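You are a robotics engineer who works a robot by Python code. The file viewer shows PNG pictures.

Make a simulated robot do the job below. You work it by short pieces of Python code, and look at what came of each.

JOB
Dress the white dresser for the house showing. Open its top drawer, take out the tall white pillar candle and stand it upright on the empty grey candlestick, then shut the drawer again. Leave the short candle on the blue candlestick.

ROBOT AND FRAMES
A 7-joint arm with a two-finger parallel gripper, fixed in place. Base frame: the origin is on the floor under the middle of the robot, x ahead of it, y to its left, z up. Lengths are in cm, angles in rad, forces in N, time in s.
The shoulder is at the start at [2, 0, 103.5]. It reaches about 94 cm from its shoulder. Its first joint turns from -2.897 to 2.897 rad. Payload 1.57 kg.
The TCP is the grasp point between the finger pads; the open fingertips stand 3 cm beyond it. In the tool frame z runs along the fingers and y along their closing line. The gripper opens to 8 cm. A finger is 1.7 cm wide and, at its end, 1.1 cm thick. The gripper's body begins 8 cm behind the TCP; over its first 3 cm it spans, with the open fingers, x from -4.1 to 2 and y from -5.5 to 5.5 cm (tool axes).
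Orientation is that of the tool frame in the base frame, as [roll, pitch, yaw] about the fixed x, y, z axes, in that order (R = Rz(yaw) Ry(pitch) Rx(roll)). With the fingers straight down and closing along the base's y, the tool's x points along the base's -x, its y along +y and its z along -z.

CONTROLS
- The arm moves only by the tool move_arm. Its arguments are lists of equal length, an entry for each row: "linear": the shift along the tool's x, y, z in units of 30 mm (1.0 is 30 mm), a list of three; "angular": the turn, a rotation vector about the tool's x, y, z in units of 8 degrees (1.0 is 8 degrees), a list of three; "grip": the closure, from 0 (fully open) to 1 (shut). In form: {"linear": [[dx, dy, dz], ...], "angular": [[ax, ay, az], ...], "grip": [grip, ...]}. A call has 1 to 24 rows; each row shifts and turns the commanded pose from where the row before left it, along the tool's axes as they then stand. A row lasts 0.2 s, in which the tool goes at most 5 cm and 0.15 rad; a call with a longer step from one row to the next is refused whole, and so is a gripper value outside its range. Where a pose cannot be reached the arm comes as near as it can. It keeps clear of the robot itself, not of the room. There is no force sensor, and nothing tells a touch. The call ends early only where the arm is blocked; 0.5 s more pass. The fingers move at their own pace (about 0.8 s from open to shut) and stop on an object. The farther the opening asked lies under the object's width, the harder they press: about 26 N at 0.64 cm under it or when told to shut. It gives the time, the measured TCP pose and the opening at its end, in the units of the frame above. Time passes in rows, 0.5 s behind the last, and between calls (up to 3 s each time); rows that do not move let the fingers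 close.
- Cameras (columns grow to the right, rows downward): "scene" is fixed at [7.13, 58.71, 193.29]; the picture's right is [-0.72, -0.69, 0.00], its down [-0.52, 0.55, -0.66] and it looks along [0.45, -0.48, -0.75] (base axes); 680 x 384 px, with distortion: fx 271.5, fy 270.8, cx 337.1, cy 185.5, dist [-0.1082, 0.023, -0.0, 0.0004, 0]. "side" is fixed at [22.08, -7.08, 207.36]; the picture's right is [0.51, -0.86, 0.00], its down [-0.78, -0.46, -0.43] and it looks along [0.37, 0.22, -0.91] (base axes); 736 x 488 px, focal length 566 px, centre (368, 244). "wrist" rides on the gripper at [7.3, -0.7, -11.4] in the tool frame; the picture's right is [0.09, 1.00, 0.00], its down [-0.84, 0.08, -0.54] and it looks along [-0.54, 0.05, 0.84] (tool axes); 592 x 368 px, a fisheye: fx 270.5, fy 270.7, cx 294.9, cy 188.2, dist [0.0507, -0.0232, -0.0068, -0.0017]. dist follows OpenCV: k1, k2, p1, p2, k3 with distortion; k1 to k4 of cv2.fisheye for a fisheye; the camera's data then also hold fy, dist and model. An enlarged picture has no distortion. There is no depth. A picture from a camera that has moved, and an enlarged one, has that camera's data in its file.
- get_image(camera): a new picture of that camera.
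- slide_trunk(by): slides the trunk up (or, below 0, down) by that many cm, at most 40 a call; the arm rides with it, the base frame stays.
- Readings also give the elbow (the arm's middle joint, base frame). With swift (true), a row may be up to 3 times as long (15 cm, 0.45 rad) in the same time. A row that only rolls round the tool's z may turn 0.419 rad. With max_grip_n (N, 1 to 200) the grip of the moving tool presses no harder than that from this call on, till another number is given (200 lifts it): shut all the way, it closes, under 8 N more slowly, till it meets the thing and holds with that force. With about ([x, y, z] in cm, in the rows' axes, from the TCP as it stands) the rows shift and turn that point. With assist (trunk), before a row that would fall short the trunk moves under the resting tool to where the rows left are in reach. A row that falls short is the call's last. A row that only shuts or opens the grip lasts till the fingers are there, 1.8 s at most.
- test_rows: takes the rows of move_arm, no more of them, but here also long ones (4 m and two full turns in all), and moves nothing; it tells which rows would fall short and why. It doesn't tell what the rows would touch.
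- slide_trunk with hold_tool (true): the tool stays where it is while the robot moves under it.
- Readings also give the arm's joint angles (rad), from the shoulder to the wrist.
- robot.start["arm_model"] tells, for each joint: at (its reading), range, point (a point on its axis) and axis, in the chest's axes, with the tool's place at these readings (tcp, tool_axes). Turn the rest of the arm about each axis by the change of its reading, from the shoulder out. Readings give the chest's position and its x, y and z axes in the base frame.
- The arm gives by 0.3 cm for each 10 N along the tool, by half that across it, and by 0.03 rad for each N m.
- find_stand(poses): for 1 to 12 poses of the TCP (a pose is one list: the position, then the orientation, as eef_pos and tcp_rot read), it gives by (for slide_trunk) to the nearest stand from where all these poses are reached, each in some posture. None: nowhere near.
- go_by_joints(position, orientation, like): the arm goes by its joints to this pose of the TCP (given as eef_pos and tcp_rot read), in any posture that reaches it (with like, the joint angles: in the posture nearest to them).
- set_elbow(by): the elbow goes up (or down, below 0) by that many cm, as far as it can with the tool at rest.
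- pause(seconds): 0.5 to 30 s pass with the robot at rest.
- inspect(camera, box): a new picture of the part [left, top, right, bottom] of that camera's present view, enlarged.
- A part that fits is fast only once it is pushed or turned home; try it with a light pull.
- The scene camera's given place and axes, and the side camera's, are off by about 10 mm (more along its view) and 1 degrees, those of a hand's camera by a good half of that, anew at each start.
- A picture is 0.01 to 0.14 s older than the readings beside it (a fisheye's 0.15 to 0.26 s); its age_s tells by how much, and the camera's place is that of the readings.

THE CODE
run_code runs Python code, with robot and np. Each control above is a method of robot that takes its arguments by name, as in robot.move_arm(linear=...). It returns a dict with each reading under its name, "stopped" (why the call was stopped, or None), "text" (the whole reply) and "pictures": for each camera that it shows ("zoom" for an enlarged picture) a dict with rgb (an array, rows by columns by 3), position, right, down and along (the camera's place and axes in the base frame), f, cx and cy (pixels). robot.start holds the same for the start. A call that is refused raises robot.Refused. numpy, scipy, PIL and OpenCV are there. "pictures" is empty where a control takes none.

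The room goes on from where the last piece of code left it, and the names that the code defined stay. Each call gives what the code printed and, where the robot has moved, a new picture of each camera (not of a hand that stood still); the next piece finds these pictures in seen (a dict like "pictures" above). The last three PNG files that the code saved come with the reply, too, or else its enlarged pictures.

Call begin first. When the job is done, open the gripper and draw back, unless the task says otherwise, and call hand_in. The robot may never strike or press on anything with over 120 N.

Request:
begin()

```text
The code runs in /workdir/runs/start0.
t: 0.0
eef_pos: [41.2, -3.7, 130.89]
tcp_rot: [3.141, 0.0, -3.141]
gripper_width: 7.98
joint angles: [0.075, 0.101, -0.026, 1.148, 0.003, 1.892, -0.099]
elbow: [9.27, -0.41, 139.32]
trunk travel left (down, up): [-5.0, 6.5]
chest position: [0.05, 0.02, 103.52]
chest axes: [[1.0, 0.0, 0.0], [0.0, 1.0, 0.0], [0.0, 0.0, 1.0]]
at 0 s; pictures: scene, wrist, side
```

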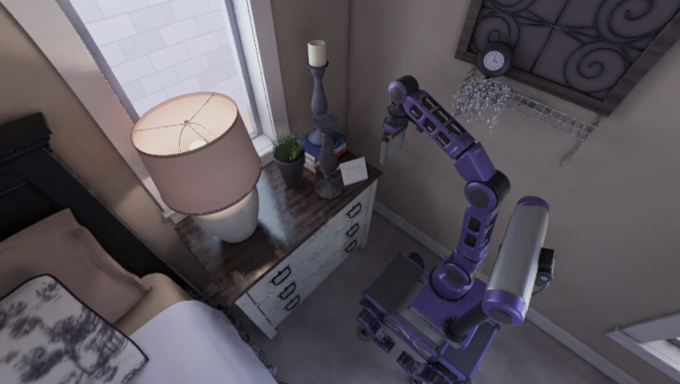

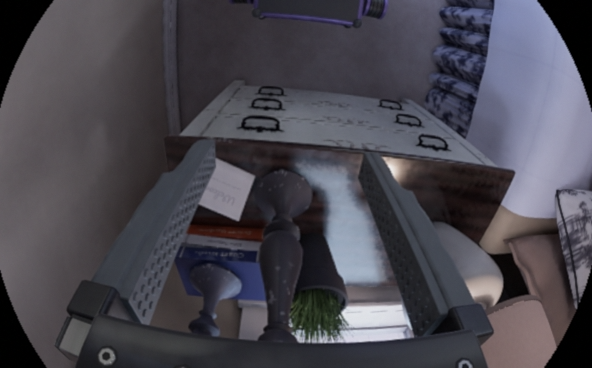

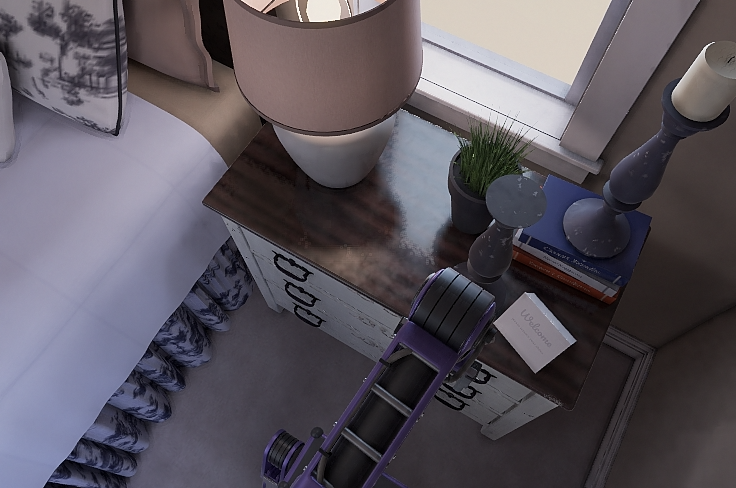

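```python
import json
s=robot.start
for k,v in s.items():
    if k=='pictures':
        for c,p in v.items():
            print(c,{kk:(vv if kk!='rgb' else vv.shape) for kk,vv in p.items()})
    else: print(k,v)
import os; print(os.listdir('.'))
a=robot.inspect(camera='scene',box=[190,150,400,350])
b=robot.inspect(camera='side',box=[190,180,610,460])
c=robot.inspect(camera='wrist',box=[150,50,520,250])
print({kk:(vv if kk!='rgb' else vv.shape) for kk,vv in a['pictures']['zoom'].items()})
print(a['text'])
```

```text
stopped None
text t: 0.0
eef_pos: [41.2, -3.7, 130.89]
tcp_rot: [3.141, 0.0, -3.141]
gripper_width: 7.98
joint angles: [0.075, 0.101, -0.026, 1.148, 0.003, 1.892, -0.099]
elbow: [9.27, -0.41, 139.32]
trunk travel left (down, up): [-5.0, 6.5]
chest position: [0.05, 0.02, 103.52]
chest axes: [[1.0, 0.0, 0.0], [0.0, 1.0, 0.0], [0.0, 0.0, 1.0]]
t 0.0
eef_pos [41.2, -3.7, 130.89]
tcp_rot [3.141, 0.0, -3.141]
gripper_width 7.98
joint angles [0.075, 0.101, -0.026, 1.148, 0.003, 1.892, -0.099]
elbow [9.27, -0.41, 139.32]
trunk travel left (down, up) [-5.0, 6.5]
chest position [0.05, 0.02, 103.52]
chest axes [[1.0, 0.0, 0.0], [0.0, 1.0, 0.0], [0.0, 0.0, 1.0]]
scene {'position': array([  7.13,  58.71, 193.29]), 'right': array([-0.7245, -0.6893,  0.    ]), 'down': array([-0.5193,  0.5458, -0.6576]), 'along': array([ 0.4533, -0.4764, -0.7533]), 'f': 271.5, 'cx': 337.1, 'cy': 185.5, 'fy': 270.8, 'dist': array([-0.1082,  0.023 , -0.    ,  0.0004,  0.    ]), 'model': 'radial', 'age_s': 0.025, 'rgb': (384, 680, 3)}
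wrist {'position': array([ 33.79,  -4.46, 142.36]), 'right': array([-0.0926,  0.9958,  0.0012]), 'down': array([0.8365, 0.0771, 0.5425]), 'along': array([ 0.5401,  0.0512, -0.84  ]), 'f': 270.5, 'cx': 294.9, 'cy': 188.2, 'fy': 270.7, 'dist': array([ 0.0507, -0.0232, -0.0068, -0.0017]), 'model': 'fisheye', 'age_s': 0.215, 'rgb': (368, 592, 3)}
side {'position': array([ 22.08,  -7.08, 207.36]), 'right': array([ 0.5131, -0.8583,  0.    ]), 'down': array([-0.7767, -0.4644, -0.4255]), 'along': array([ 0.3652,  0.2183, -0.905 ]), 'f': 566.0, 'cx': 368.0, 'cy': 244.0, 'age_s': 0.032, 'rgb': (488, 736, 3)}
arm_model {'at': [0.07418, 0.10158, -0.02548, 1.1486, 0.00262, 1.89159, -0.09861], 'range': [[-2.86234, 2.86234], [-1.46608, 2.05949], [-2.56563, 2.56563], [0.03491, 2.56563], [-2.86234, 2.86234], [-2.00713, 2.00713], [-3.00197, 3.00197]], 'point': [[2.0, 0.0, -15.0], [2.0, 0.0, 0.0], [3.09, -0.08, 10.74], [9.2, -0.63, 35.45], [18.65, -1.55, 42.4], [41.13, -3.78, 49.9], [41.13, -3.78, 42.9]], 'axis': [[0.0, 0.0, -1.0], [0.0742, 0.9972, 0.0], [0.1011, -0.0075, 0.9948], [0.0994, 0.995, -0.0026], [0.9444, -0.0935, 0.3152], [0.0985, 0.9951, 0.0], [-0.0001, 0.0, -1.0]], 'slides': [False, False, False, False, False, False, False], 'tcp': [41.13, -3.78, 27.4], 'tool_axes': [[-1.0, 0.0, 0.0001], [0.0, 1.0, 0.0], [-0.0001, 0.0, -1.0]]}
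['now.json', '.link', '.new', '.mark', '.shown', 'printed.txt', 'pics']
{'position': array([  7.13,  58.71, 193.29]), 'right': array([-0.7245, -0.6893,  0.    ]), 'down': array([-0.5193,  0.5458, -0.6576]), 'along': array([ 0.4533, -0.4764, -0.7533]), 'f': 488.0, 'cx': 423.0, 'cy': 66.1, 'age_s': 0.025, 'rgb': (385, 680, 3)}
1.80 times; it has an f, cx and cy of its own
at 0 s; pictures: 002_zoom.png, 003_zoom.png, 004_zoom.png
```

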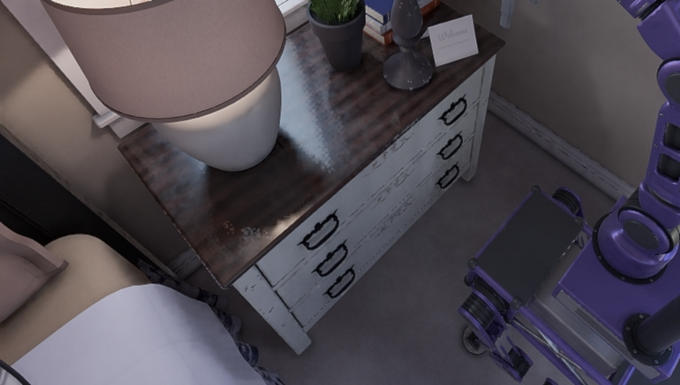

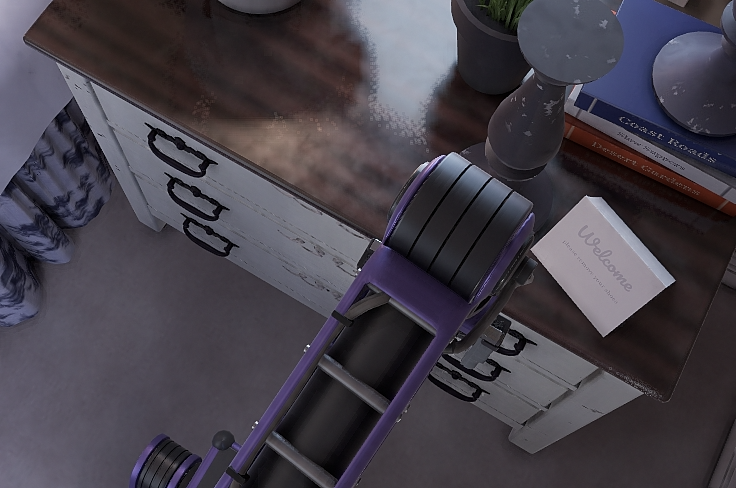

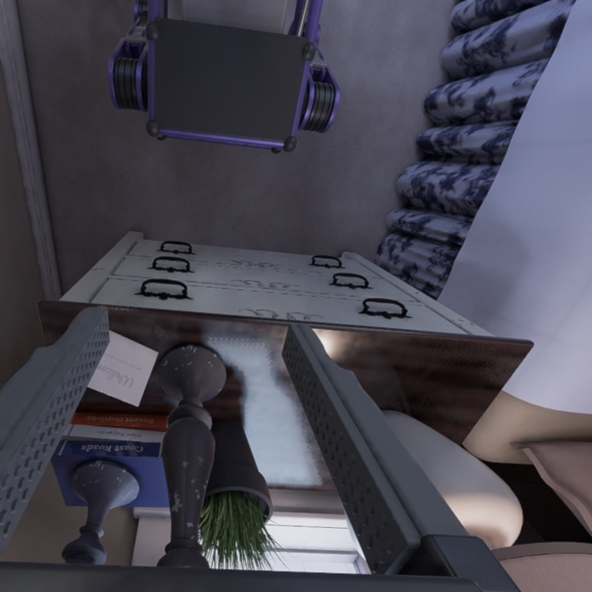

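```python
import cv2
from PIL import Image
from scipy.spatial.transform import Rotation as Rot
np.set_printoptions(precision=2,suppress=True)
def meta(p): return {k:v for k,v in p.items() if k!='rgb'}
def Kmat(p): return np.array([[p['f'],0,p['cx']],[0,p.get('fy',p['f']),p['cy']],[0,0,1.]])
def ray(p,u,v):
    m=p.get('model')
    pt=np.array([[[u,v]]],float)
    if m=='fisheye': x,y=cv2.fisheye.undistortPoints(pt,Kmat(p),np.array(p['dist'],float))[0,0]
    elif m=='radial': x,y=cv2.undistortPointsIter(pt,Kmat(p),np.array(p['dist'],float),None,None,(3,100,1e-9))[0,0]
    else: x,y=(u-p['cx'])/p['f'],(v-p['cy'])/p['f']
    d=np.array(p['along'])+x*np.array(p['right'])+y*np.array(p['down'])
    return np.array(p['position'],float),d/np.linalg.norm(d)
def proj(p,P):
    P=np.atleast_2d(np.array(P,float))-p['position']
    c=np.stack([P@p['right'],P@p['down'],P@p['along']],1)
    m=p.get('model')
    if m=='fisheye': return cv2.fisheye.projectPoints(c[None],np.zeros(3),np.zeros(3),Kmat(p),np.array(p['dist'],float))[0][0]
    if m=='radial': return cv2.projectPoints(c,np.zeros(3),np.zeros(3),Kmat(p),np.array(p['dist'],float))[0][:,0]
    return c[:,:2]/c[:,2:]*p['f']+[p['cx'],p['cy']]
def tri(*obs):
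    A=np.zeros((3,3));b=np.zeros(3);rs=[ray(*o) for o in obs]
    for o,d in rs:
        M=np.eye(3)-np.outer(d,d);A+=M;b+=M@o
    P=np.linalg.solve(A,b)
    return P,np.array([np.linalg.norm(np.cross(P-o,d)) for o,d in rs])
def onplane(p,u,v,axis,val):
    o,d=ray(p,u,v); return o+d*(val-o[axis])/d[axis]
def zoom(cam,box):
    return robot.inspect(camera=cam,box=box)['pictures']['zoom']
def save(p,name,scale=1,gamma=1.0):
    im=p['rgb'] if isinstance(p,dict) else p
    im=(255*(np.asarray(im)/255.)**gamma).astype(np.uint8)
    if scale!=1: im=cv2.resize(im,None,fx=scale,fy=scale,interpolation=cv2.INTER_CUBIC)
    Image.fromarray(im).save(name)
za=a['pictures']['zoom'];zb=b['pictures']['zoom'];zc=c['pictures']['zoom']
print('front left corner top',tri((za,221,289),(zb,24,39),(zc,533,342)))
print('front right corner top',tri((za,505,41),(zb,667,401),(zc,38,302)))
print('left top handle',tri((za,321,232),(zb,180,153),(zc,385,308)))
print('right top handle',tri((za,454,111),(zb,505,338),(zc,164,290)))
S=s['pictures']
print('cs top',tri((S['scene'],326,122),(S['side'],516,201)))
z1=zoom('wrist',[235,105,290,145]); z2=zoom('side',[255,235,345,300]); z3=zoom('scene',[280,90,380,200])
```

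```text
front left corner top (array([59.57, 64.27, 85.18]), array([0.61, 1.11, 1.17]))
front right corner top (array([ 59.89, -33.78,  85.62]), array([0.77, 0.23, 0.99]))
left top handle (array([60.21, 40.1 , 71.34]), array([0.46, 1.19, 1.26]))
right top handle (array([ 61.72, -13.39,  68.01]), array([0.69, 1.5 , 1.81]))
cs top (array([ 73.16,  -4.37, 127.84]), array([0.18, 0.18]))
at 0 s; pictures: 005_zoom.png, 006_zoom.png, 007_zoom.png
```

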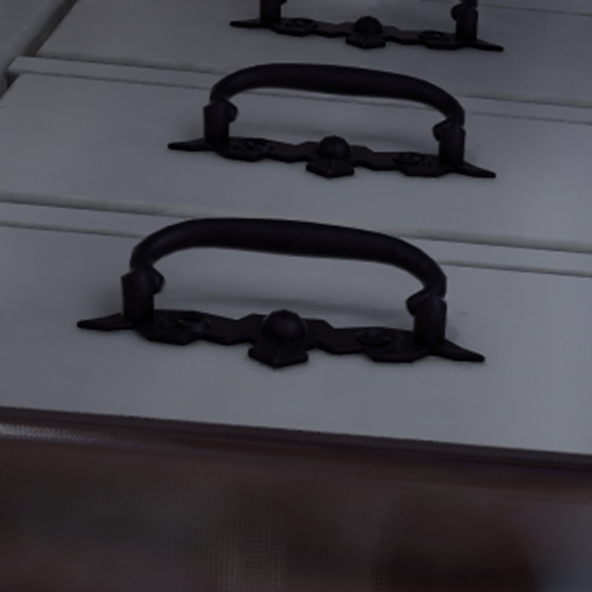

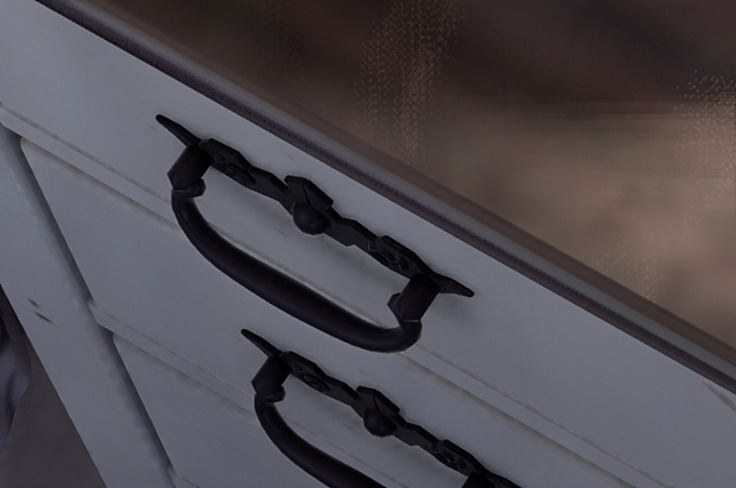

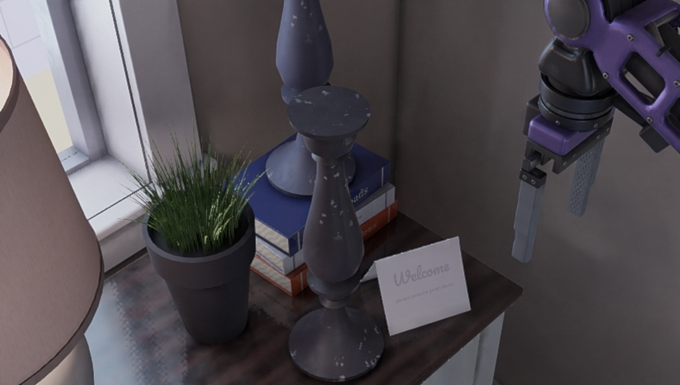

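```python
state={'r':robot.start,'grip':0.0}
def pose(r=None):
    r=r or state['r']
    return np.array(r['eef_pos'],float),Rot.from_euler('xyz',r['tcp_rot']).as_matrix()
def rpy(R): return Rot.from_matrix(R).as_euler('xyz')
def Rzy(z,y):
    z=np.array(z,float);z/=np.linalg.norm(z);y=np.array(y,float);y-=z*(y@z);y/=np.linalg.norm(y)
    return np.stack([np.cross(y,z),y,z],1)
def rows(p0,R0,p1,R1,step=3.5,astep=0.11,nmin=1):
    w=Rot.from_matrix(R0.T@R1).as_rotvec()
    n=int(max(nmin,np.ceil(np.linalg.norm(p1-p0)/step),np.ceil(np.linalg.norm(w)/astep)))
    L=[];A=[];R=R0.copy()
    for i in range(n):
        L.append((R.T@(p1-p0)/n/3.0).tolist());A.append((w/n/np.radians(8)).tolist())
        R=R@Rot.from_rotvec(w/n).as_matrix()
    return L,A
def rep(r):
    state['r']=r
    print('t',r['t'],'pos',r['eef_pos'],'rot',r['tcp_rot'],'w',r['gripper_width'],'stopped',r['stopped'],'\n  q',r['joint angles'],'elbow',r['elbow'],'trunk',r['trunk travel left (down, up)'])
def goto(p1,R1=None,grip=None,step=3.5,astep=0.11,**kw):
    p0,R0=pose(); p1=np.array(p1,float)
    if R1 is None: R1=R0
    if grip is not None: state['grip']=grip
    L,A=rows(p0,R0,p1,R1,step,astep)
    for i in range(0,len(L),24):
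        r=robot.move_arm(linear=L[i:i+24],angular=A[i:i+24],grip=[state['grip']]*len(L[i:i+24]),**kw)
        state['r']=r
        if r['stopped']: break
    rep(r)
    p,R=pose(); print('  err',p-p1,np.round(Rot.from_matrix(R@R1.T).as_rotvec(),3))
    return r
def test(wps,start=None):
    p0,R0=start or pose(); L=[];A=[]
    for p1,R1 in wps:
        p1=np.array(p1,float)
        L.append((R0.T@(p1-p0)/3).tolist());A.append((Rot.from_matrix(R0.T@R1).as_rotvec()/np.radians(8)).tolist())
        p0,R0=p1,R1
    r=robot.test_rows(linear=L,angular=A,grip=[state['grip']]*len(L))
    print(r['text']);return r
def setgrip(g,**kw):
    state['grip']=g
    r=robot.move_arm(linear=[[0,0,0]],angular=[[0,0,0]],grip=[g],**kw);rep(r);return r
def pitched(deg,yaw=0):
    a=np.radians(deg);b=np.radians(yaw)
    return np.array([np.cos(a)*np.cos(b),np.cos(a)*np.sin(b),-np.sin(a)])
# lamp
print('lamp finial',tri((S['scene'],187,122),(S['side'],322,-20)))
for z in (120,125,130):
    print(z,[onplane(S['side'],u,v,2,z) for u,v in [(237,85),(330,135),(418,80)]],[onplane(S['scene'],u,v,2,z) for u,v in [(200,214),(260,170)]])
Ra=Rzy(pitched(45),[0,1,0])
test([((42,35,100),Ra),((48,40,80),Ra)])
for yv in ([0,0,1],[0,0,-1]):
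  for pit in (0,30):
    Rh=Rzy(pitched(pit),yv)
    print(yv,pit)
    test([((42,35,100),Rzy(pitched(45),yv)),((50,40,72),Rh),((59,40,70),Rh),((30,40,70),Rh)])
```

```text
lamp finial (array([ 87.02,  40.62, 143.38]), array([2.22, 2.22]))
120 [array([ 73.76,  53.8 , 120.  ]), array([ 73.06,  31.7 , 120.  ]), array([ 93.11,  23.88, 120.  ])] [array([ 75.92,  53.5 , 120.  ]), array([ 77.93,  26.91, 120.  ])]
125 [array([ 70.8 ,  50.32, 125.  ]), array([ 70.14,  29.48, 125.  ]), array([ 89.04,  22.11, 125.  ])] [array([ 71.22,  53.85, 125.  ]), array([ 73.1 ,  29.08, 125.  ])]
130 [array([ 67.84,  46.83, 130.  ]), array([ 67.23,  27.26, 130.  ]), array([ 84.98,  20.34, 130.  ])] [array([ 66.53,  54.21, 130.  ]), array([ 68.27,  31.25, 130.  ])]
would fall short: row 1 (row 1: the arm would meet the robot's body; short by 11.0 cm and 0.175 rad; another posture of the arm reaches the last pose; with assist the robot looks for a place from which the rows are in reach)
[0, 0, 1] 0
would fall short: row 2, 3, 4 (row 2: the arm would meet the robot's body; short by 23.1 cm and 0.611 rad; another posture of the arm reaches the last pose; with assist the robot looks for a place from which the rows are in reach)
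[0, 0, 1] 30
would fall short: row 2, 3, 4 (row 2: the arm would meet the robot's body; short by 16.8 cm and 0.157 rad; another posture of the arm reaches the last pose; with assist the robot looks for a place from which the rows are in reach)
[0, 0, -1] 0
every row is in reach
[0, 0, -1] 30
every row is in reach
at 0 s; pictures: scene, wrist, side
```

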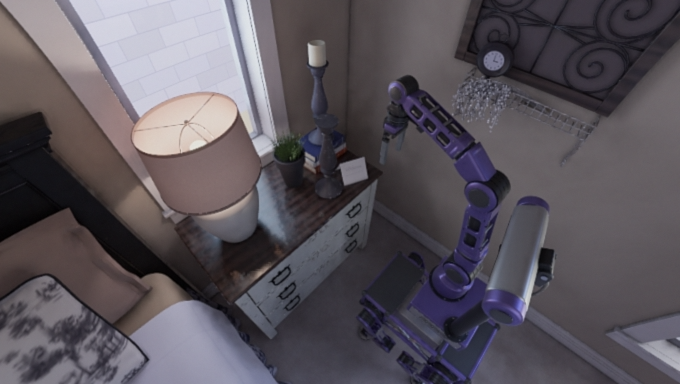

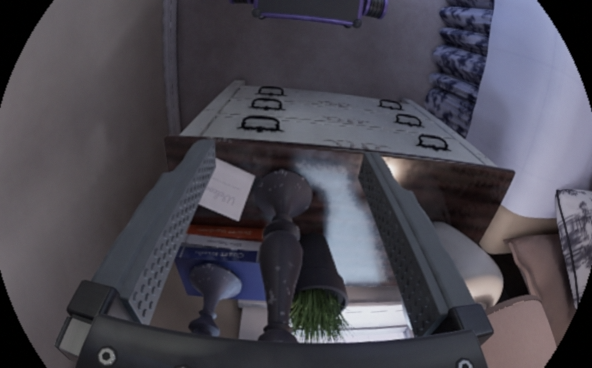

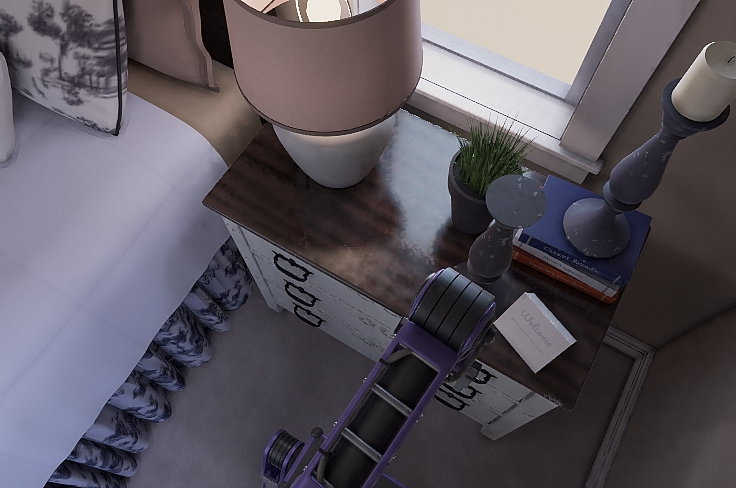

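```python
R45=Rzy(pitched(45),[0,0,-1]); R30=Rzy(pitched(30),[0,0,-1])
r=goto((42,35,100),R45)
r=goto((44,40,80),R30)
V1=r['pictures']
```

```text
t 6.1 pos [41.96, 35.08, 99.95] rot [-2.353, 0.0, -1.573] w 7.98 stopped None 
  q [-0.098, 0.536, 1.086, 2.009, -1.506, 1.098, 0.422] elbow [21.61, 5.07, 133.64] trunk [-5.0, 6.5]
  err [-0.04  0.08 -0.05] [-0. -0. -0.]
t 7.8 pos [43.65, 39.84, 79.98] rot [-2.098, -0.001, -1.566] w 7.98 stopped None 
  q [-0.501, 1.075, 0.693, 1.897, -2.129, 1.37, 0.956] elbow [29.63, 18.12, 118.05] trunk [-5.0, 6.5]
  err [-0.35 -0.16 -0.02] [-0.    0.    0.01]
at 8 s; pictures: scene, wrist, side
```

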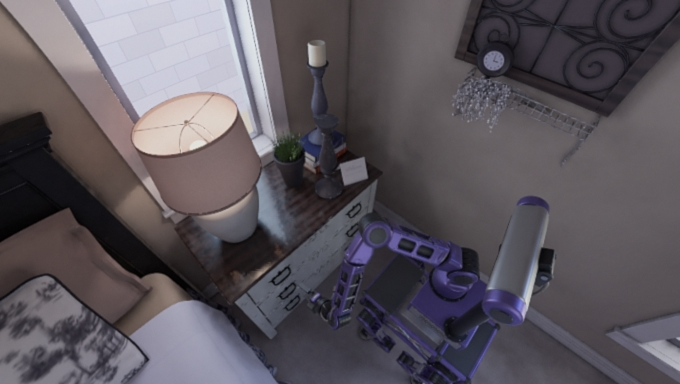

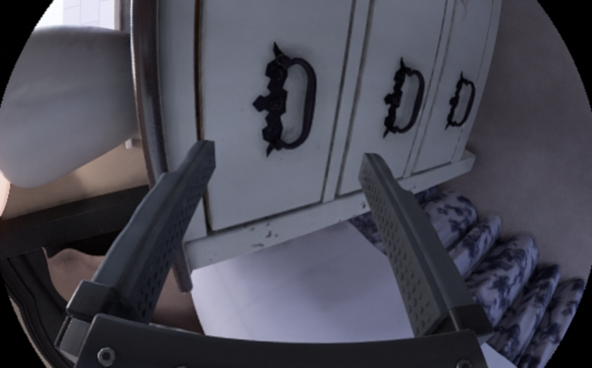

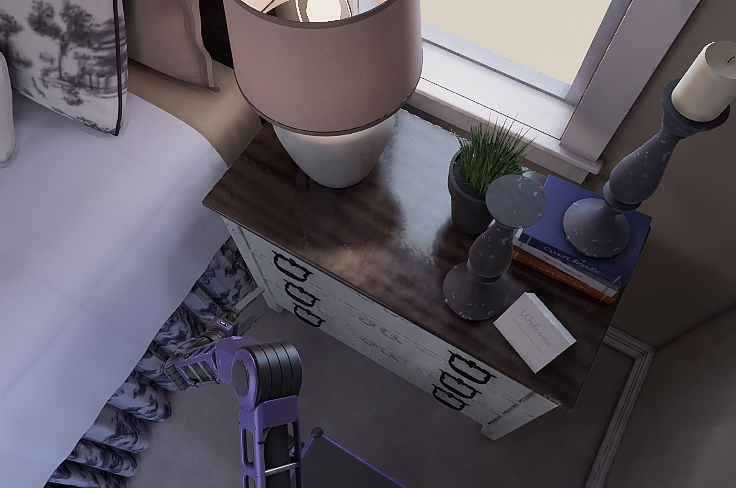

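```python
h1=zoom('wrist',[225,35,355,165]); save(h1,'h1.png',gamma=0.7)
side_clear=seen['side']
R10=Rzy(pitched(10),[0,0,-1])
r=goto((50,41,69),R10)
V2=r['pictures']
uv=proj(V2['wrist'],[61,40,70.5])[0];print(uv)
h2=zoom('wrist',[int(uv[0]-85),max(0,int(uv[1]-85)),int(uv[0]+85),int(uv[1]+85)]); save(h2,'h2.png',gamma=0.7)
print(meta(h1),meta(h2))
```

```text
t 9.0 pos [50.11, 41.21, 69.14] rot [-1.741, 0.004, -1.574] w 7.98 stopped None 
  q [-0.675, 1.491, 0.431, 1.459, -2.421, 1.536, 1.121] elbow [29.26, 23.51, 103.68] trunk [-5.0, 6.5]
  err [0.11 0.21 0.14] [ 0. -0. -0.]
Traceback (most recent call last):
  File "code5", line 6, in <module>
    uv=proj(V2['wrist'],[61,40,70.5])[0];print(uv)
            ~~^^^^^^^^^
KeyError: 'wrist'
at 9 s; pictures: scene, wrist, side, h1.png
```

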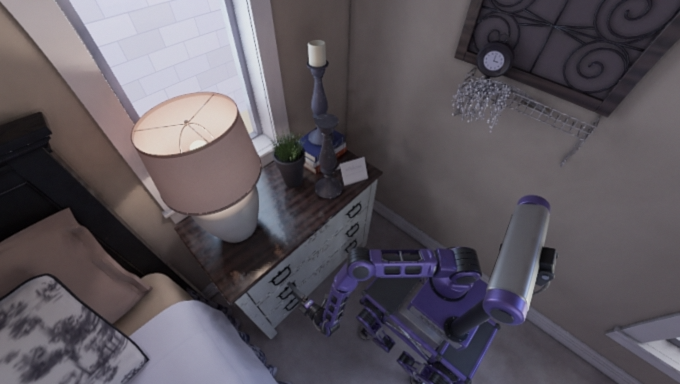

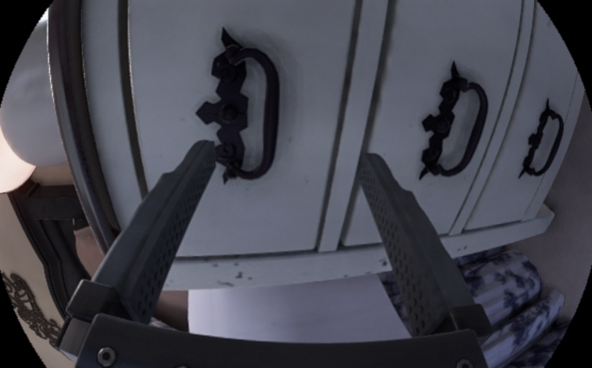

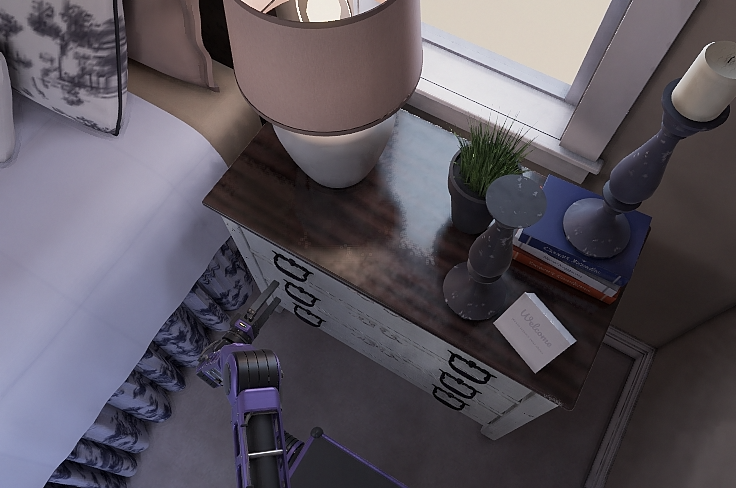

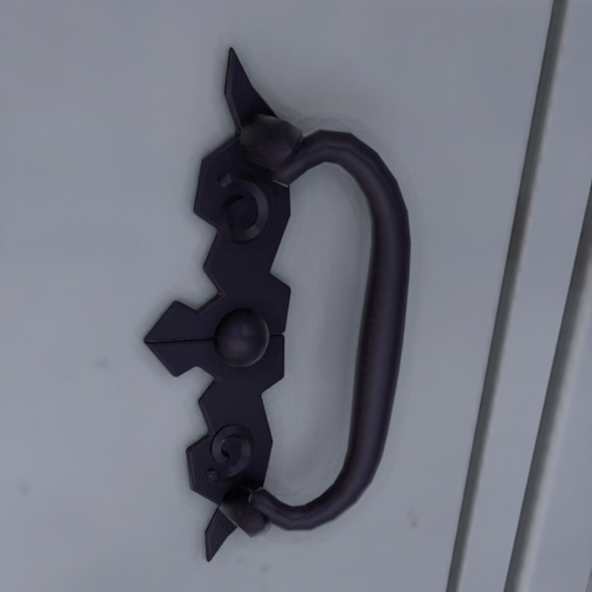

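```python
h2=zoom('wrist',[155,15,335,195]); save(h2,'h2.png',gamma=0.6)
print(meta(h1),meta(h2))
save(z2,'z2.png',gamma=0.7)
```

```text
{'position': array([34.11, 32.59, 86.25]), 'right': array([-0.5 , -0.1 , -0.86]), 'down': array([-0.51,  0.84,  0.2 ]), 'along': array([ 0.7 ,  0.54, -0.47]), 'f': 1069.2, 'cx': 318.7, 'cy': 683.6, 'age_s': 0.231} {'position': array([38.92, 33.89, 71.74]), 'right': array([-0.17, -0.09, -0.98]), 'down': array([-0.54,  0.84,  0.02]), 'along': array([ 0.82,  0.54, -0.19]), 'f': 706.9, 'cx': 467.1, 'cy': 572.7, 'age_s': 0.235}
at 9 s; pictures: h2.png, z2.png
```

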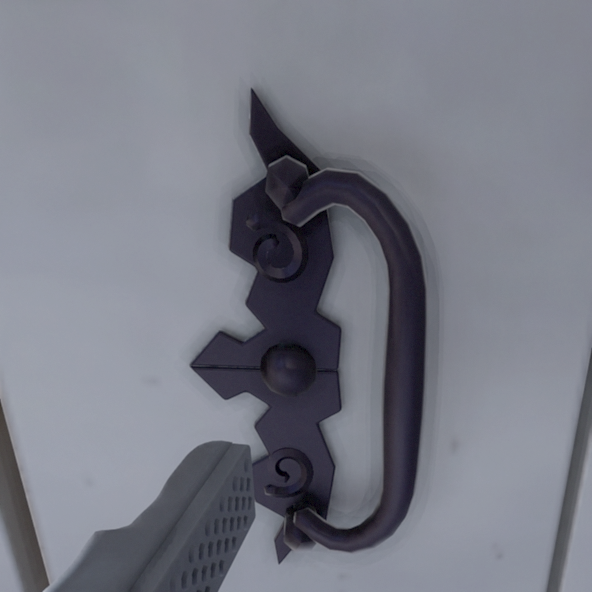

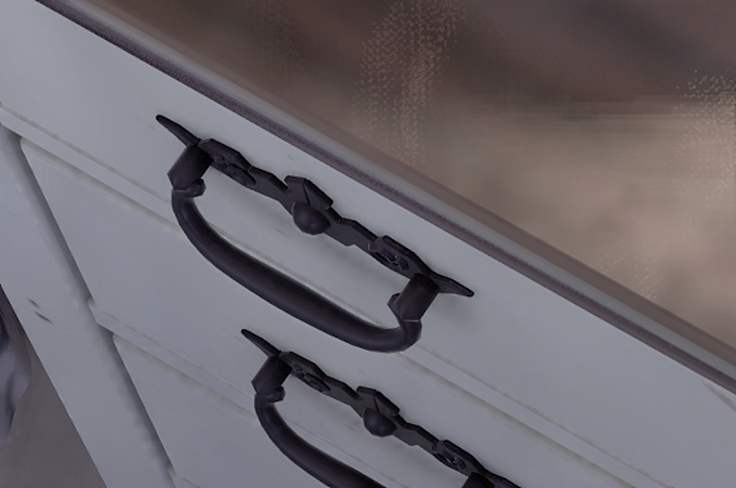

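```python
pts={'tipR':((231,46),(251,88),(474,294)),'tipL':((209,562),(279,564),(156,116)),'apex':((144,341),(190,366),None),
'boss':((243,337),(288,369),(309,219)),'postR':((278,141),(286,178),(405,308)),'postL':((252,519),(298,533),(183,178)),
'barmid':((381,345),(405,372),(283,295))}
for k,(p1,p2,p3) in pts.items():
    print(k,tri((h1,*p1),(h2,*p2)), tri((h1,*p1),(h2,*p2),(z2,*p3)) if p3 else '')
for u1,v1 in [(391,230),(388,290),(381,345),(372,420),(361,470)]:
    best=min(((tri((h1,u1,v1),(h2,np.interp(v,[200,260,320,372,440,500],[372,405,407,405,402,397]),v)),v) for v in range(200,510,2)),key=lambda t:t[0][1].sum())
    print(best)
```

```text
tipR (array([60.  , 33.78, 73.37]), array([0.08, 0.08])) (array([61.7 , 33.48, 73.  ]), array([0.62, 0.53, 0.71]))
tipL (array([59.83, 47.09, 73.41]), array([0.03, 0.03])) (array([61.09, 47.06, 73.12]), array([0.69, 0.76, 1.36]))
apex (array([59.91, 40.47, 75.51]), array([0.04, 0.04])) 
boss (array([59.68, 40.41, 72.8 ]), array([0.06, 0.06])) (array([61.11, 40.34, 72.43]), array([0.62, 0.61, 1.02]))
postR (array([58.85, 35.55, 72.59]), array([0.1, 0.1])) (array([60.27, 35.39, 72.23]), array([0.56, 0.45, 0.65]))
postL (array([58.72, 45.28, 72.68]), array([0.05, 0.05])) (array([59.91, 45.2 , 72.36]), array([0.7 , 0.72, 1.32]))
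barmid (array([57.87, 40.05, 69.63]), array([0.28, 0.28])) (array([59.3 , 40.2 , 69.11]), array([0.67, 0.36, 0.6 ]))
((array([57.9 , 37.46, 69.7 ]), array([0., 0.])), 282)
((array([57.78, 38.89, 69.64]), array([0.01, 0.01])), 340)
((array([57.77, 40.32, 69.64]), array([0.01, 0.01])), 394)
((array([57.7 , 42.33, 69.68]), array([0.01, 0.01])), 462)
((array([57.88, 43.89, 69.7 ]), array([0.01, 0.01])), 508)
at 9 s; pictures: none, as the robot has not moved
```

```python
views={}
def snap(name,P,half=80,gamma=0.6,show=True):
    w=robot.get_image(camera='wrist')['pictures']['wrist']
    uv=proj(w,P)[0]
    box=[int(max(0,uv[0]-half)),int(max(0,uv[1]-half)),int(min(592,uv[0]+half)),int(min(368,uv[1]+half))]
    z=zoom('wrist',box)
    views[name]=dict(z=z,w=w,pose=pose())
    if show: save(z,name+'.png',gamma=gamma)
    return z
pose_h2=pose()
pose_h1=(np.array([43.65,39.84,79.98]),Rot.from_euler('xyz',[-2.098,-0.001,-1.566]).as_matrix())
ft=zoom('wrist',[185,120,405,200]); save(ft,'ft.png',gamma=0.6)
p,R=pose()
for sy in (-1,1):
    for sx in (-1,1):
        print(sy,sx,proj(ft,p+R@np.array([sx*.85,sy*3.99,3])),proj(ft,p+R@np.array([sx*.85,sy*5.09,3])))
Rc=Rzy(pitched(15,-25),[0,0,-1])
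Rd=Rzy(pitched(20,10),[0,-1,-0.3])
test([((48,46,74),Rc),((46,40,74),Rd)])
Re=Rzy(pitched(20,10),[0,1,-0.3])
test([((48,46,74),Rc),((46,40,74),Re)])
```

```text
-1 -1 [[127.25 321.45]] [[ 81.12 317.75]]
-1 1 [[124.2  255.99]] [[ 75.32 251.83]]
1 -1 [[452.59 347.55]] [[496.19 351.05]]
1 1 [[468.38 285.29]] [[514.43 289.21]]
every row is in reach
every row is in reach
at 9 s; pictures: scene, wrist, side, ft.png
```

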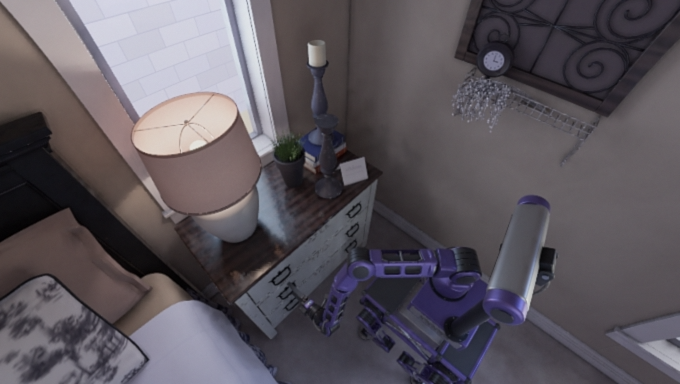

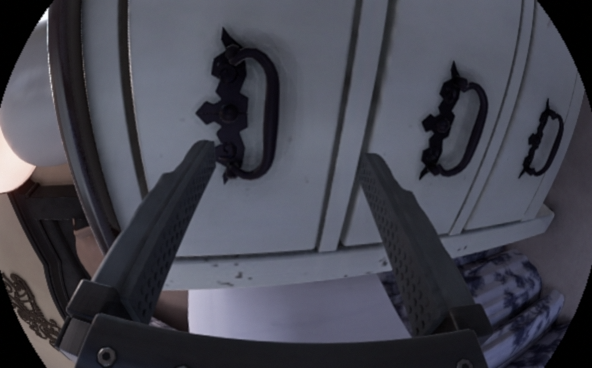

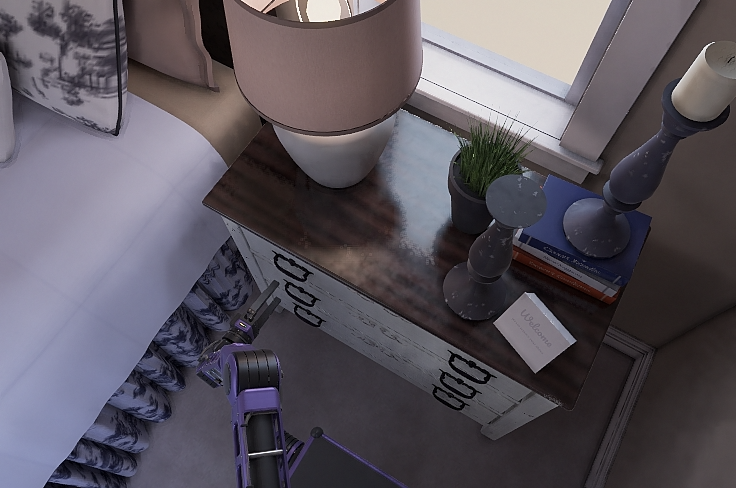

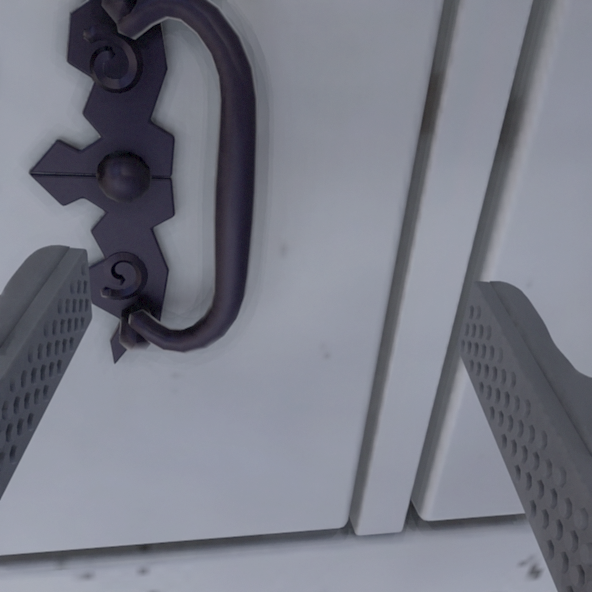

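```python
H=np.array([59.5,40.4,72])
goto((48,46,74),Rc); snap('h3',H,90)
goto((46,40,74),Rd); snap('h4',H,85)
Rf=Rzy(pitched(20,15),[0,0.7,-0.7])
goto((46,38,74),Rzy(pitched(20,10),[0,0,-1]))
goto((47,37,74),Rf); snap('h5',H,85)
```

```text
t 10.5 pos [48.17, 45.73, 73.98] rot [-1.833, -0.006, -2.009] w 7.98 stopped None 
  q [-0.81, 1.531, 0.639, 1.026, -2.009, 1.7, 0.812] elbow [25.27, 27.65, 101.4] trunk [-5.0, 6.5]
  err [ 0.17 -0.27 -0.02] [-0.01  0.   -0.  ]
t 13.8 pos [46.01, 40.04, 73.93] rot [-2.397, -1.09, -0.627] w 7.98 stopped None 
  q [-0.738, 1.15, 0.3, 1.868, -2.379, 1.302, 0.028] elbow [26.58, 23.93, 114.11] trunk [-4.4, 7.1]
  err [ 0.01  0.04 -0.07] [ 0.01 -0.    0.  ]
t 16.7 pos [45.95, 38.09, 74.07] rot [-1.921, 0.001, -1.399] w 7.98 stopped None 
  q [-0.456, 1.253, 0.583, 1.918, -2.552, 1.487, 1.073] elbow [32.71, 17.33, 111.5] trunk [-4.4, 7.1]
  err [-0.05  0.09  0.07] [ 0.  0. -0.]
t 18.8 pos [47.04, 36.95, 73.81] rot [-2.07, 0.779, -1.673] w 7.98 stopped None 
  q [-0.298, 1.295, 0.663, 1.969, -2.745, 1.48, 1.819] elbow [35.39, 12.64, 110.0] trunk [-4.4, 7.1]
  err [ 0.04 -0.05 -0.19] [-0. -0.  0.]
at 19 s; pictures: scene, wrist, side, h3.png, h4.png, h5.png
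```

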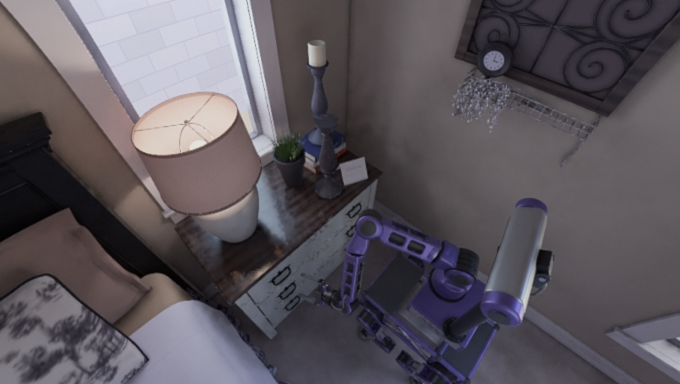

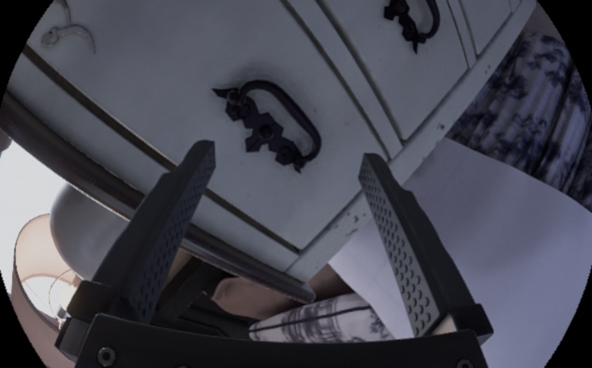

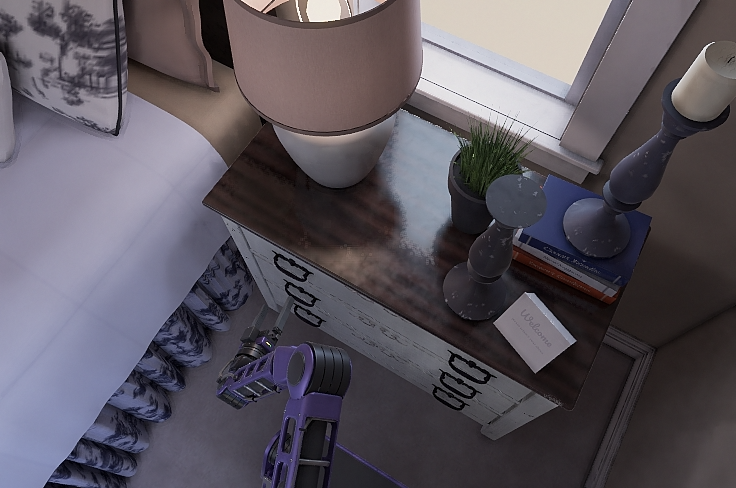

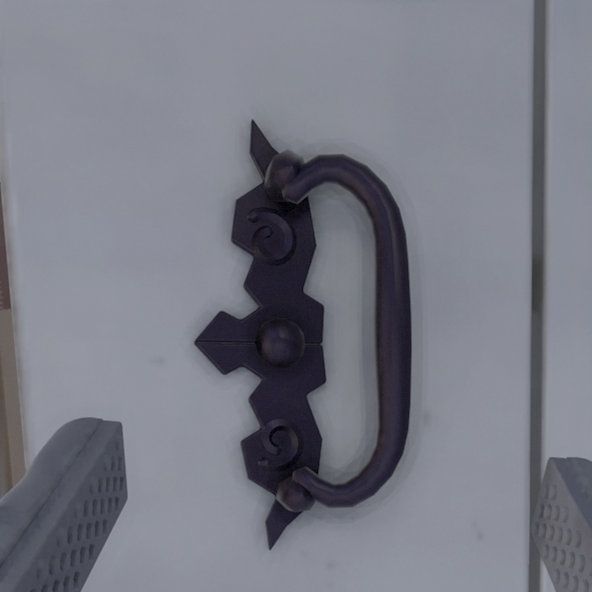

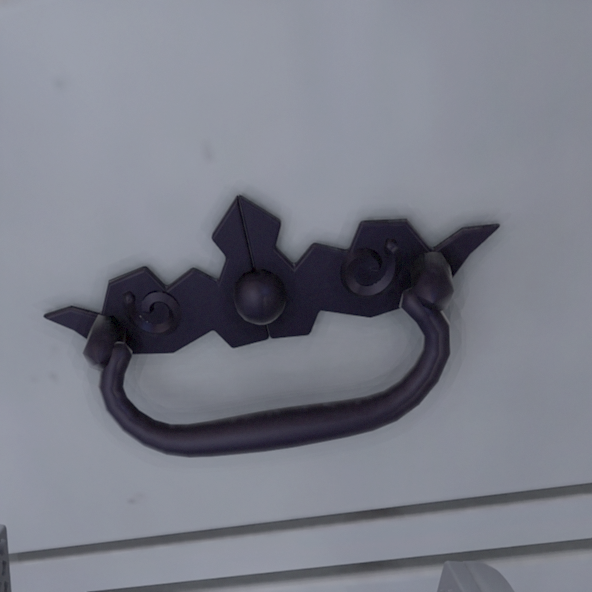

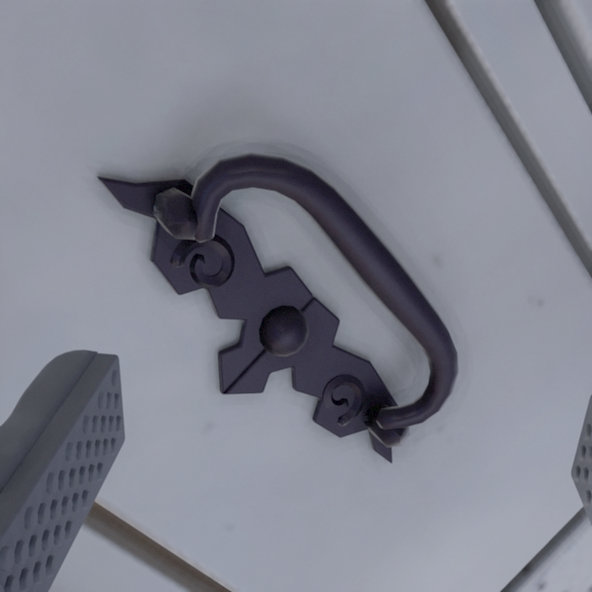

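```python
from scipy.optimize import least_squares
h3,h4,h5=[views[k]['z'] for k in('h3','h4','h5')]
obs=[(h1,{'R':(231,46),'L':(209,562),'A':(144,341),'B':(243,337),'s1':(414,519),'s2':(102,363)}),
(h2,{'R':(251,88),'L':(279,564),'A':(190,366),'B':(288,369),'s1':(499,550),'s2':(153,381)}),
(h3,{'R':(252,119),'L':(270,550),'A':(194,342),'B':(281,342),'s1':(479,535),'s2':(158,360)}),
(h4,{'R':(500,224),'L':(43,316),'A':(239,194),'B':(260,297),'s1':(135,499),'s2':(208,152)}),
(h5,{'R':(97,177),'L':(392,463),'A':(220,394),'B':(283,331),'s1':(538,301),'s2':(209,427)})]
keys=['R','L','A','B','s1','s2']
def corr(p,x):
    C=np.stack([p['right'],p['down'],p['along']],1)
    C2=C@Rot.from_rotvec(x[3:6]).as_matrix()
    q=dict(p);q['position']=np.array(p['position'])+C@x[:3];q['right'],q['down'],q['along']=C2.T
    return q
P0=np.concatenate([tri(*[(p,*o[k]) for p,o in obs])[0] for k in keys])
for k in keys: print(k,tri(*[(p,*o[k]) for p,o in obs]))
def res(x):
    out=[x[:3]/0.5,x[3:6]/0.01]
    for i,(p,o) in enumerate(obs):
        e=x[6+3*len(keys)+6*i:][:6]
        q=corr(corr(p,x[:6]),e); out+= [e[:3]/0.04,e[3:]/0.002]
        for j,k in enumerate(keys): out.append((proj(q,x[6+3*j:9+3*j])[0]-o[k])/1.5)
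    return np.concatenate(out)
sol=least_squares(res,np.concatenate([np.zeros(6),P0,np.zeros(6*len(obs))]))
sd=np.sqrt(np.diag(np.linalg.inv(sol.jac.T@sol.jac)))
wc=sol.x[:6];print(wc[:3],np.degrees(wc[3:]),sd[:3],np.degrees(sd[3:6]),sol.cost)
print(sol.x[6:24].reshape(-1,3),sd[6:9])
W=lambda p:corr(p,wc)
for u1,v1 in [(407,290),(394,345),(393,400)]:
    pass
# bar
for u1,v1 in [(388,290),(381,345),(372,420)]:
    best=min(((tri((W(h1),u1,v1),(W(h2),np.interp(v,[200,260,320,372,440,500],[372,405,407,405,402,397]),v)),v) for v in range(200,510,2)),key=lambda t:t[0][1].sum())
    print(best)
p,R=pose_h2
for u,v in [(87,250),(92,316),(476,281),(461,352)]:
    o,d=ray(W(ft),u,v);o=R.T@(o-p);d=R.T@d
    print([o+d*(zz-o[2])/d[2] for zz in (2,3)])
```

```text
R (array([60.61, 33.78, 73.29]), array([0.23, 0.14, 0.22, 0.51, 0.35]))
L (array([60.39, 47.44, 73.36]), array([0.22, 0.1 , 0.1 , 0.51, 0.38]))
A (array([60.47, 40.62, 75.52]), array([0.23, 0.09, 0.15, 0.49, 0.39]))
B (array([60.28, 40.6 , 72.72]), array([0.22, 0.13, 0.15, 0.51, 0.35]))
s1 (array([60.83, 47.38, 65.39]), array([0.16, 0.17, 0.12, 0.48, 0.26]))
s2 (array([60.61, 41.17, 76.62]), array([0.24, 0.1 , 0.15, 0.52, 0.38]))
[0.27 0.25 0.62] [ 0.29  0.18 -0.05] [0.13 0.16 0.26] [0.31 0.33 0.46] 28.924167911962343
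[[60.3  34.13 73.  ]
 [60.1  47.45 73.  ]
 [60.2  40.81 75.13]
 [59.97 40.78 72.41]
 [60.45 47.32 65.28]
 [60.35 41.36 76.21]] [0.13 0.09 0.1 ]
((array([57.71, 39.2 , 69.26]), array([0., 0.])), 340)
((array([57.7 , 40.61, 69.26]), array([0.01, 0.01])), 394)
((array([57.62, 42.61, 69.29]), array([0., 0.])), 464)
[array([ 1.09, -4.06,  2.  ]), array([ 0.65, -4.34,  3.  ])]
[array([-0.44, -4.05,  2.  ]), array([-1.  , -4.34,  3.  ])]
[array([1.15, 4.03, 2.  ]), array([0.72, 4.37, 3.  ])]
[array([-0.59,  4.11,  2.  ]), array([-1.16,  4.45,  3.  ])]
at 19 s; pictures: none, as the robot has not moved
```

```python
print('right handle tips', onplane(W(z1),77,324,2,73),onplane(W(z1),485,360,2,73))
print('left handle tips zc', onplane(W(zc),359,312,2,73),onplane(W(zc),411,316,2,73))
print('top edge', onplane(W(zc),38,302,2,85),onplane(W(zc),533,342,2,85))
print('top edge side', onplane(zb,24,39,2,85),onplane(zb,667,401,2,85))
print('top edge scene', onplane(za,221,289,2,85),onplane(za,505,41,2,85))
Rg=Rzy(pitched(6),[0,0,-1])
bar=np.array([57.8,40.8,69.3])
goto((48,40.8,71),Rg,grip=0.65)
goto(bar-Rg[:,2]*5.0,Rg)
g1=snap('g1',bar,70)
sz=zoom('side',[235,235,335,315]);save(sz,'sz.png',gamma=0.6)
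test([(bar-Rg[:,2]*1.5,Rg),(bar-Rg[:,2]*1.5-[15,0,0],Rg),(bar-Rg[:,2]*1.5-[30,0,0],Rg),(bar-Rg[:,2]*1.5-[38,0,0],Rg)])
```

```text
right handle tips [ 60.41 -17.45  73.  ] [60.38 -4.23 73.  ]
left handle tips zc [59.91 34.24 73.  ] [59.74 46.68 73.  ]
top edge [ 59.15 -32.99  85.  ] [58.46 64.98 85.  ]
top edge side [60.23 63.39 85.  ] [ 60.31 -34.01  85.  ]
top edge scene [60.16 64.69 85.  ] [ 61.05 -34.65  85.  ]
t 20.8 pos [48.09, 40.73, 71.07] rot [-1.677, -0.005, -1.572] w 2.81 stopped None 
  q [-0.723, 1.443, 0.398, 1.541, -2.386, 1.621, 1.168] elbow [28.31, 24.96, 104.9] trunk [-5.0, 6.5]
  err [ 0.09 -0.07  0.07] [-0.01  0.   -0.  ]
t 21.9 pos [53.03, 40.84, 69.86] rot [-1.675, 0.004, -1.571] w 2.81 stopped None 
  q [-0.682, 1.487, 0.372, 1.412, -2.438, 1.52, 1.134] elbow [29.08, 23.77, 103.38] trunk [-5.0, 6.5]
  err [0.2  0.04 0.04] [ 0. -0. -0.]
every row is in reach
at 22 s; pictures: scene, wrist, side, g1.png, sz.png
```

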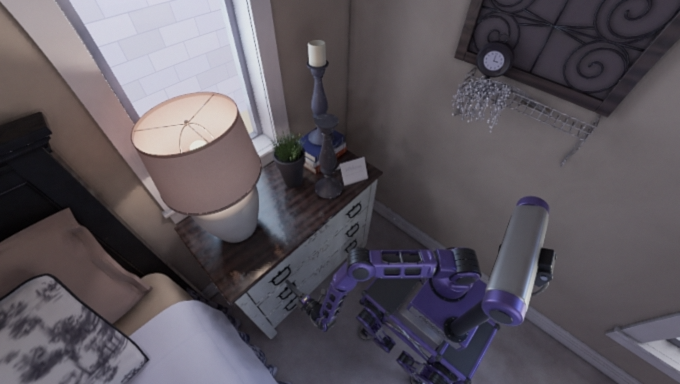

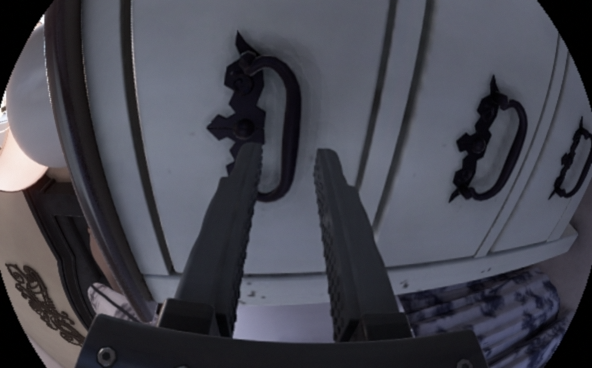

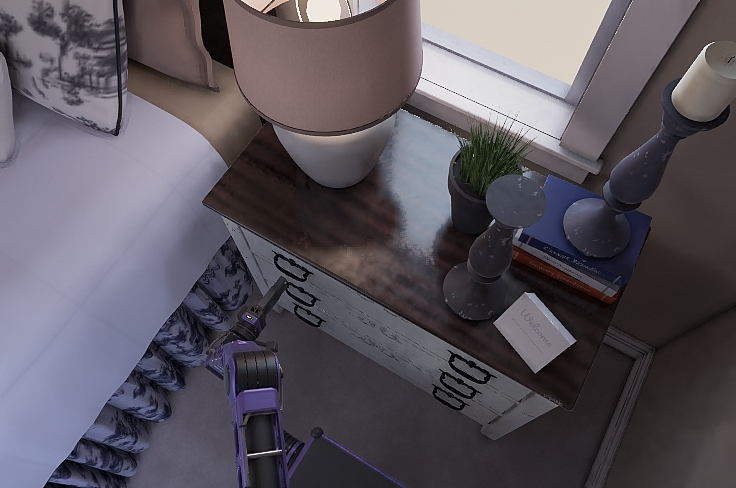

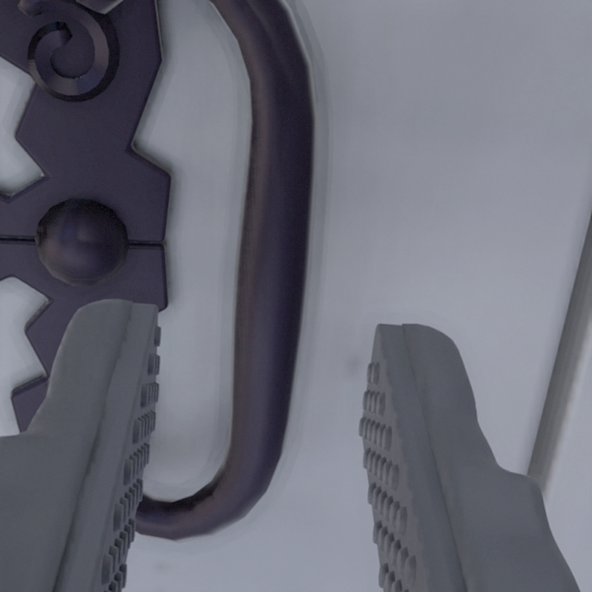

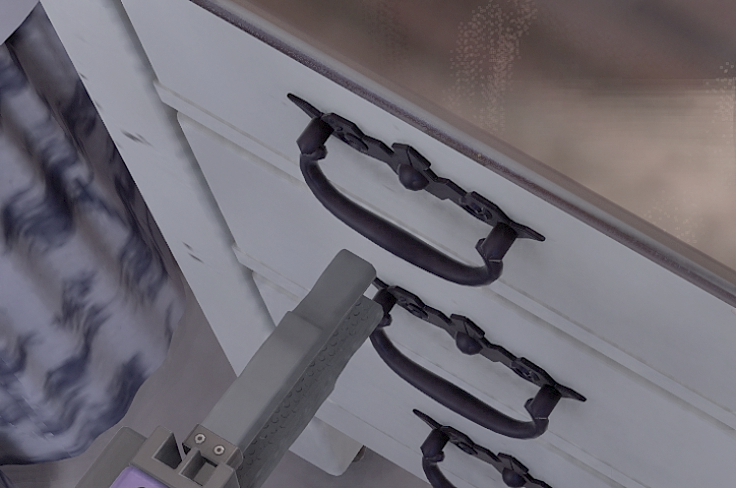

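```python
p,R=pose()
print('upper finger tip',onplane(sz,360,257,2,71.7),'model',p+R@np.array([0,-2.2,3]))
print('bar',onplane(sz,392,238,2,69.3),'plate tips',onplane(sz,288,94,2,73),onplane(sz,546,239,2,73))
print('bar tri',tri((W(g1),272,300),(W(h1),381,345)))
goto(bar-Rg[:,2]*2.3,Rg,step=1.0)
g2=snap('g2',bar,70)
sz2=zoom('side',[245,240,325,300]);save(sz2,'sz2.png',gamma=0.6)
```

```text
upper finger tip [57.58 39.45 71.7 ] model [56.24 40.83 71.74]
bar [59.64 39.59 69.3 ] plate tips [61.85 45.9  73.  ] [61.91 32.77 73.  ]
bar tri (array([57.42, 40.6 , 69.42]), array([0.08, 0.08]))
t 22.7 pos [55.18, 40.8, 69.45] rot [-1.675, 0.002, -1.571] w 2.81 stopped None 
  q [-0.672, 1.508, 0.351, 1.344, -2.45, 1.463, 1.117] elbow [29.63, 23.62, 102.35] trunk [-5.0, 6.5]
  err [-0.33  0.   -0.09] [ 0. -0. -0.]
at 23 s; pictures: scene, wrist, side, g2.png, sz2.png
```

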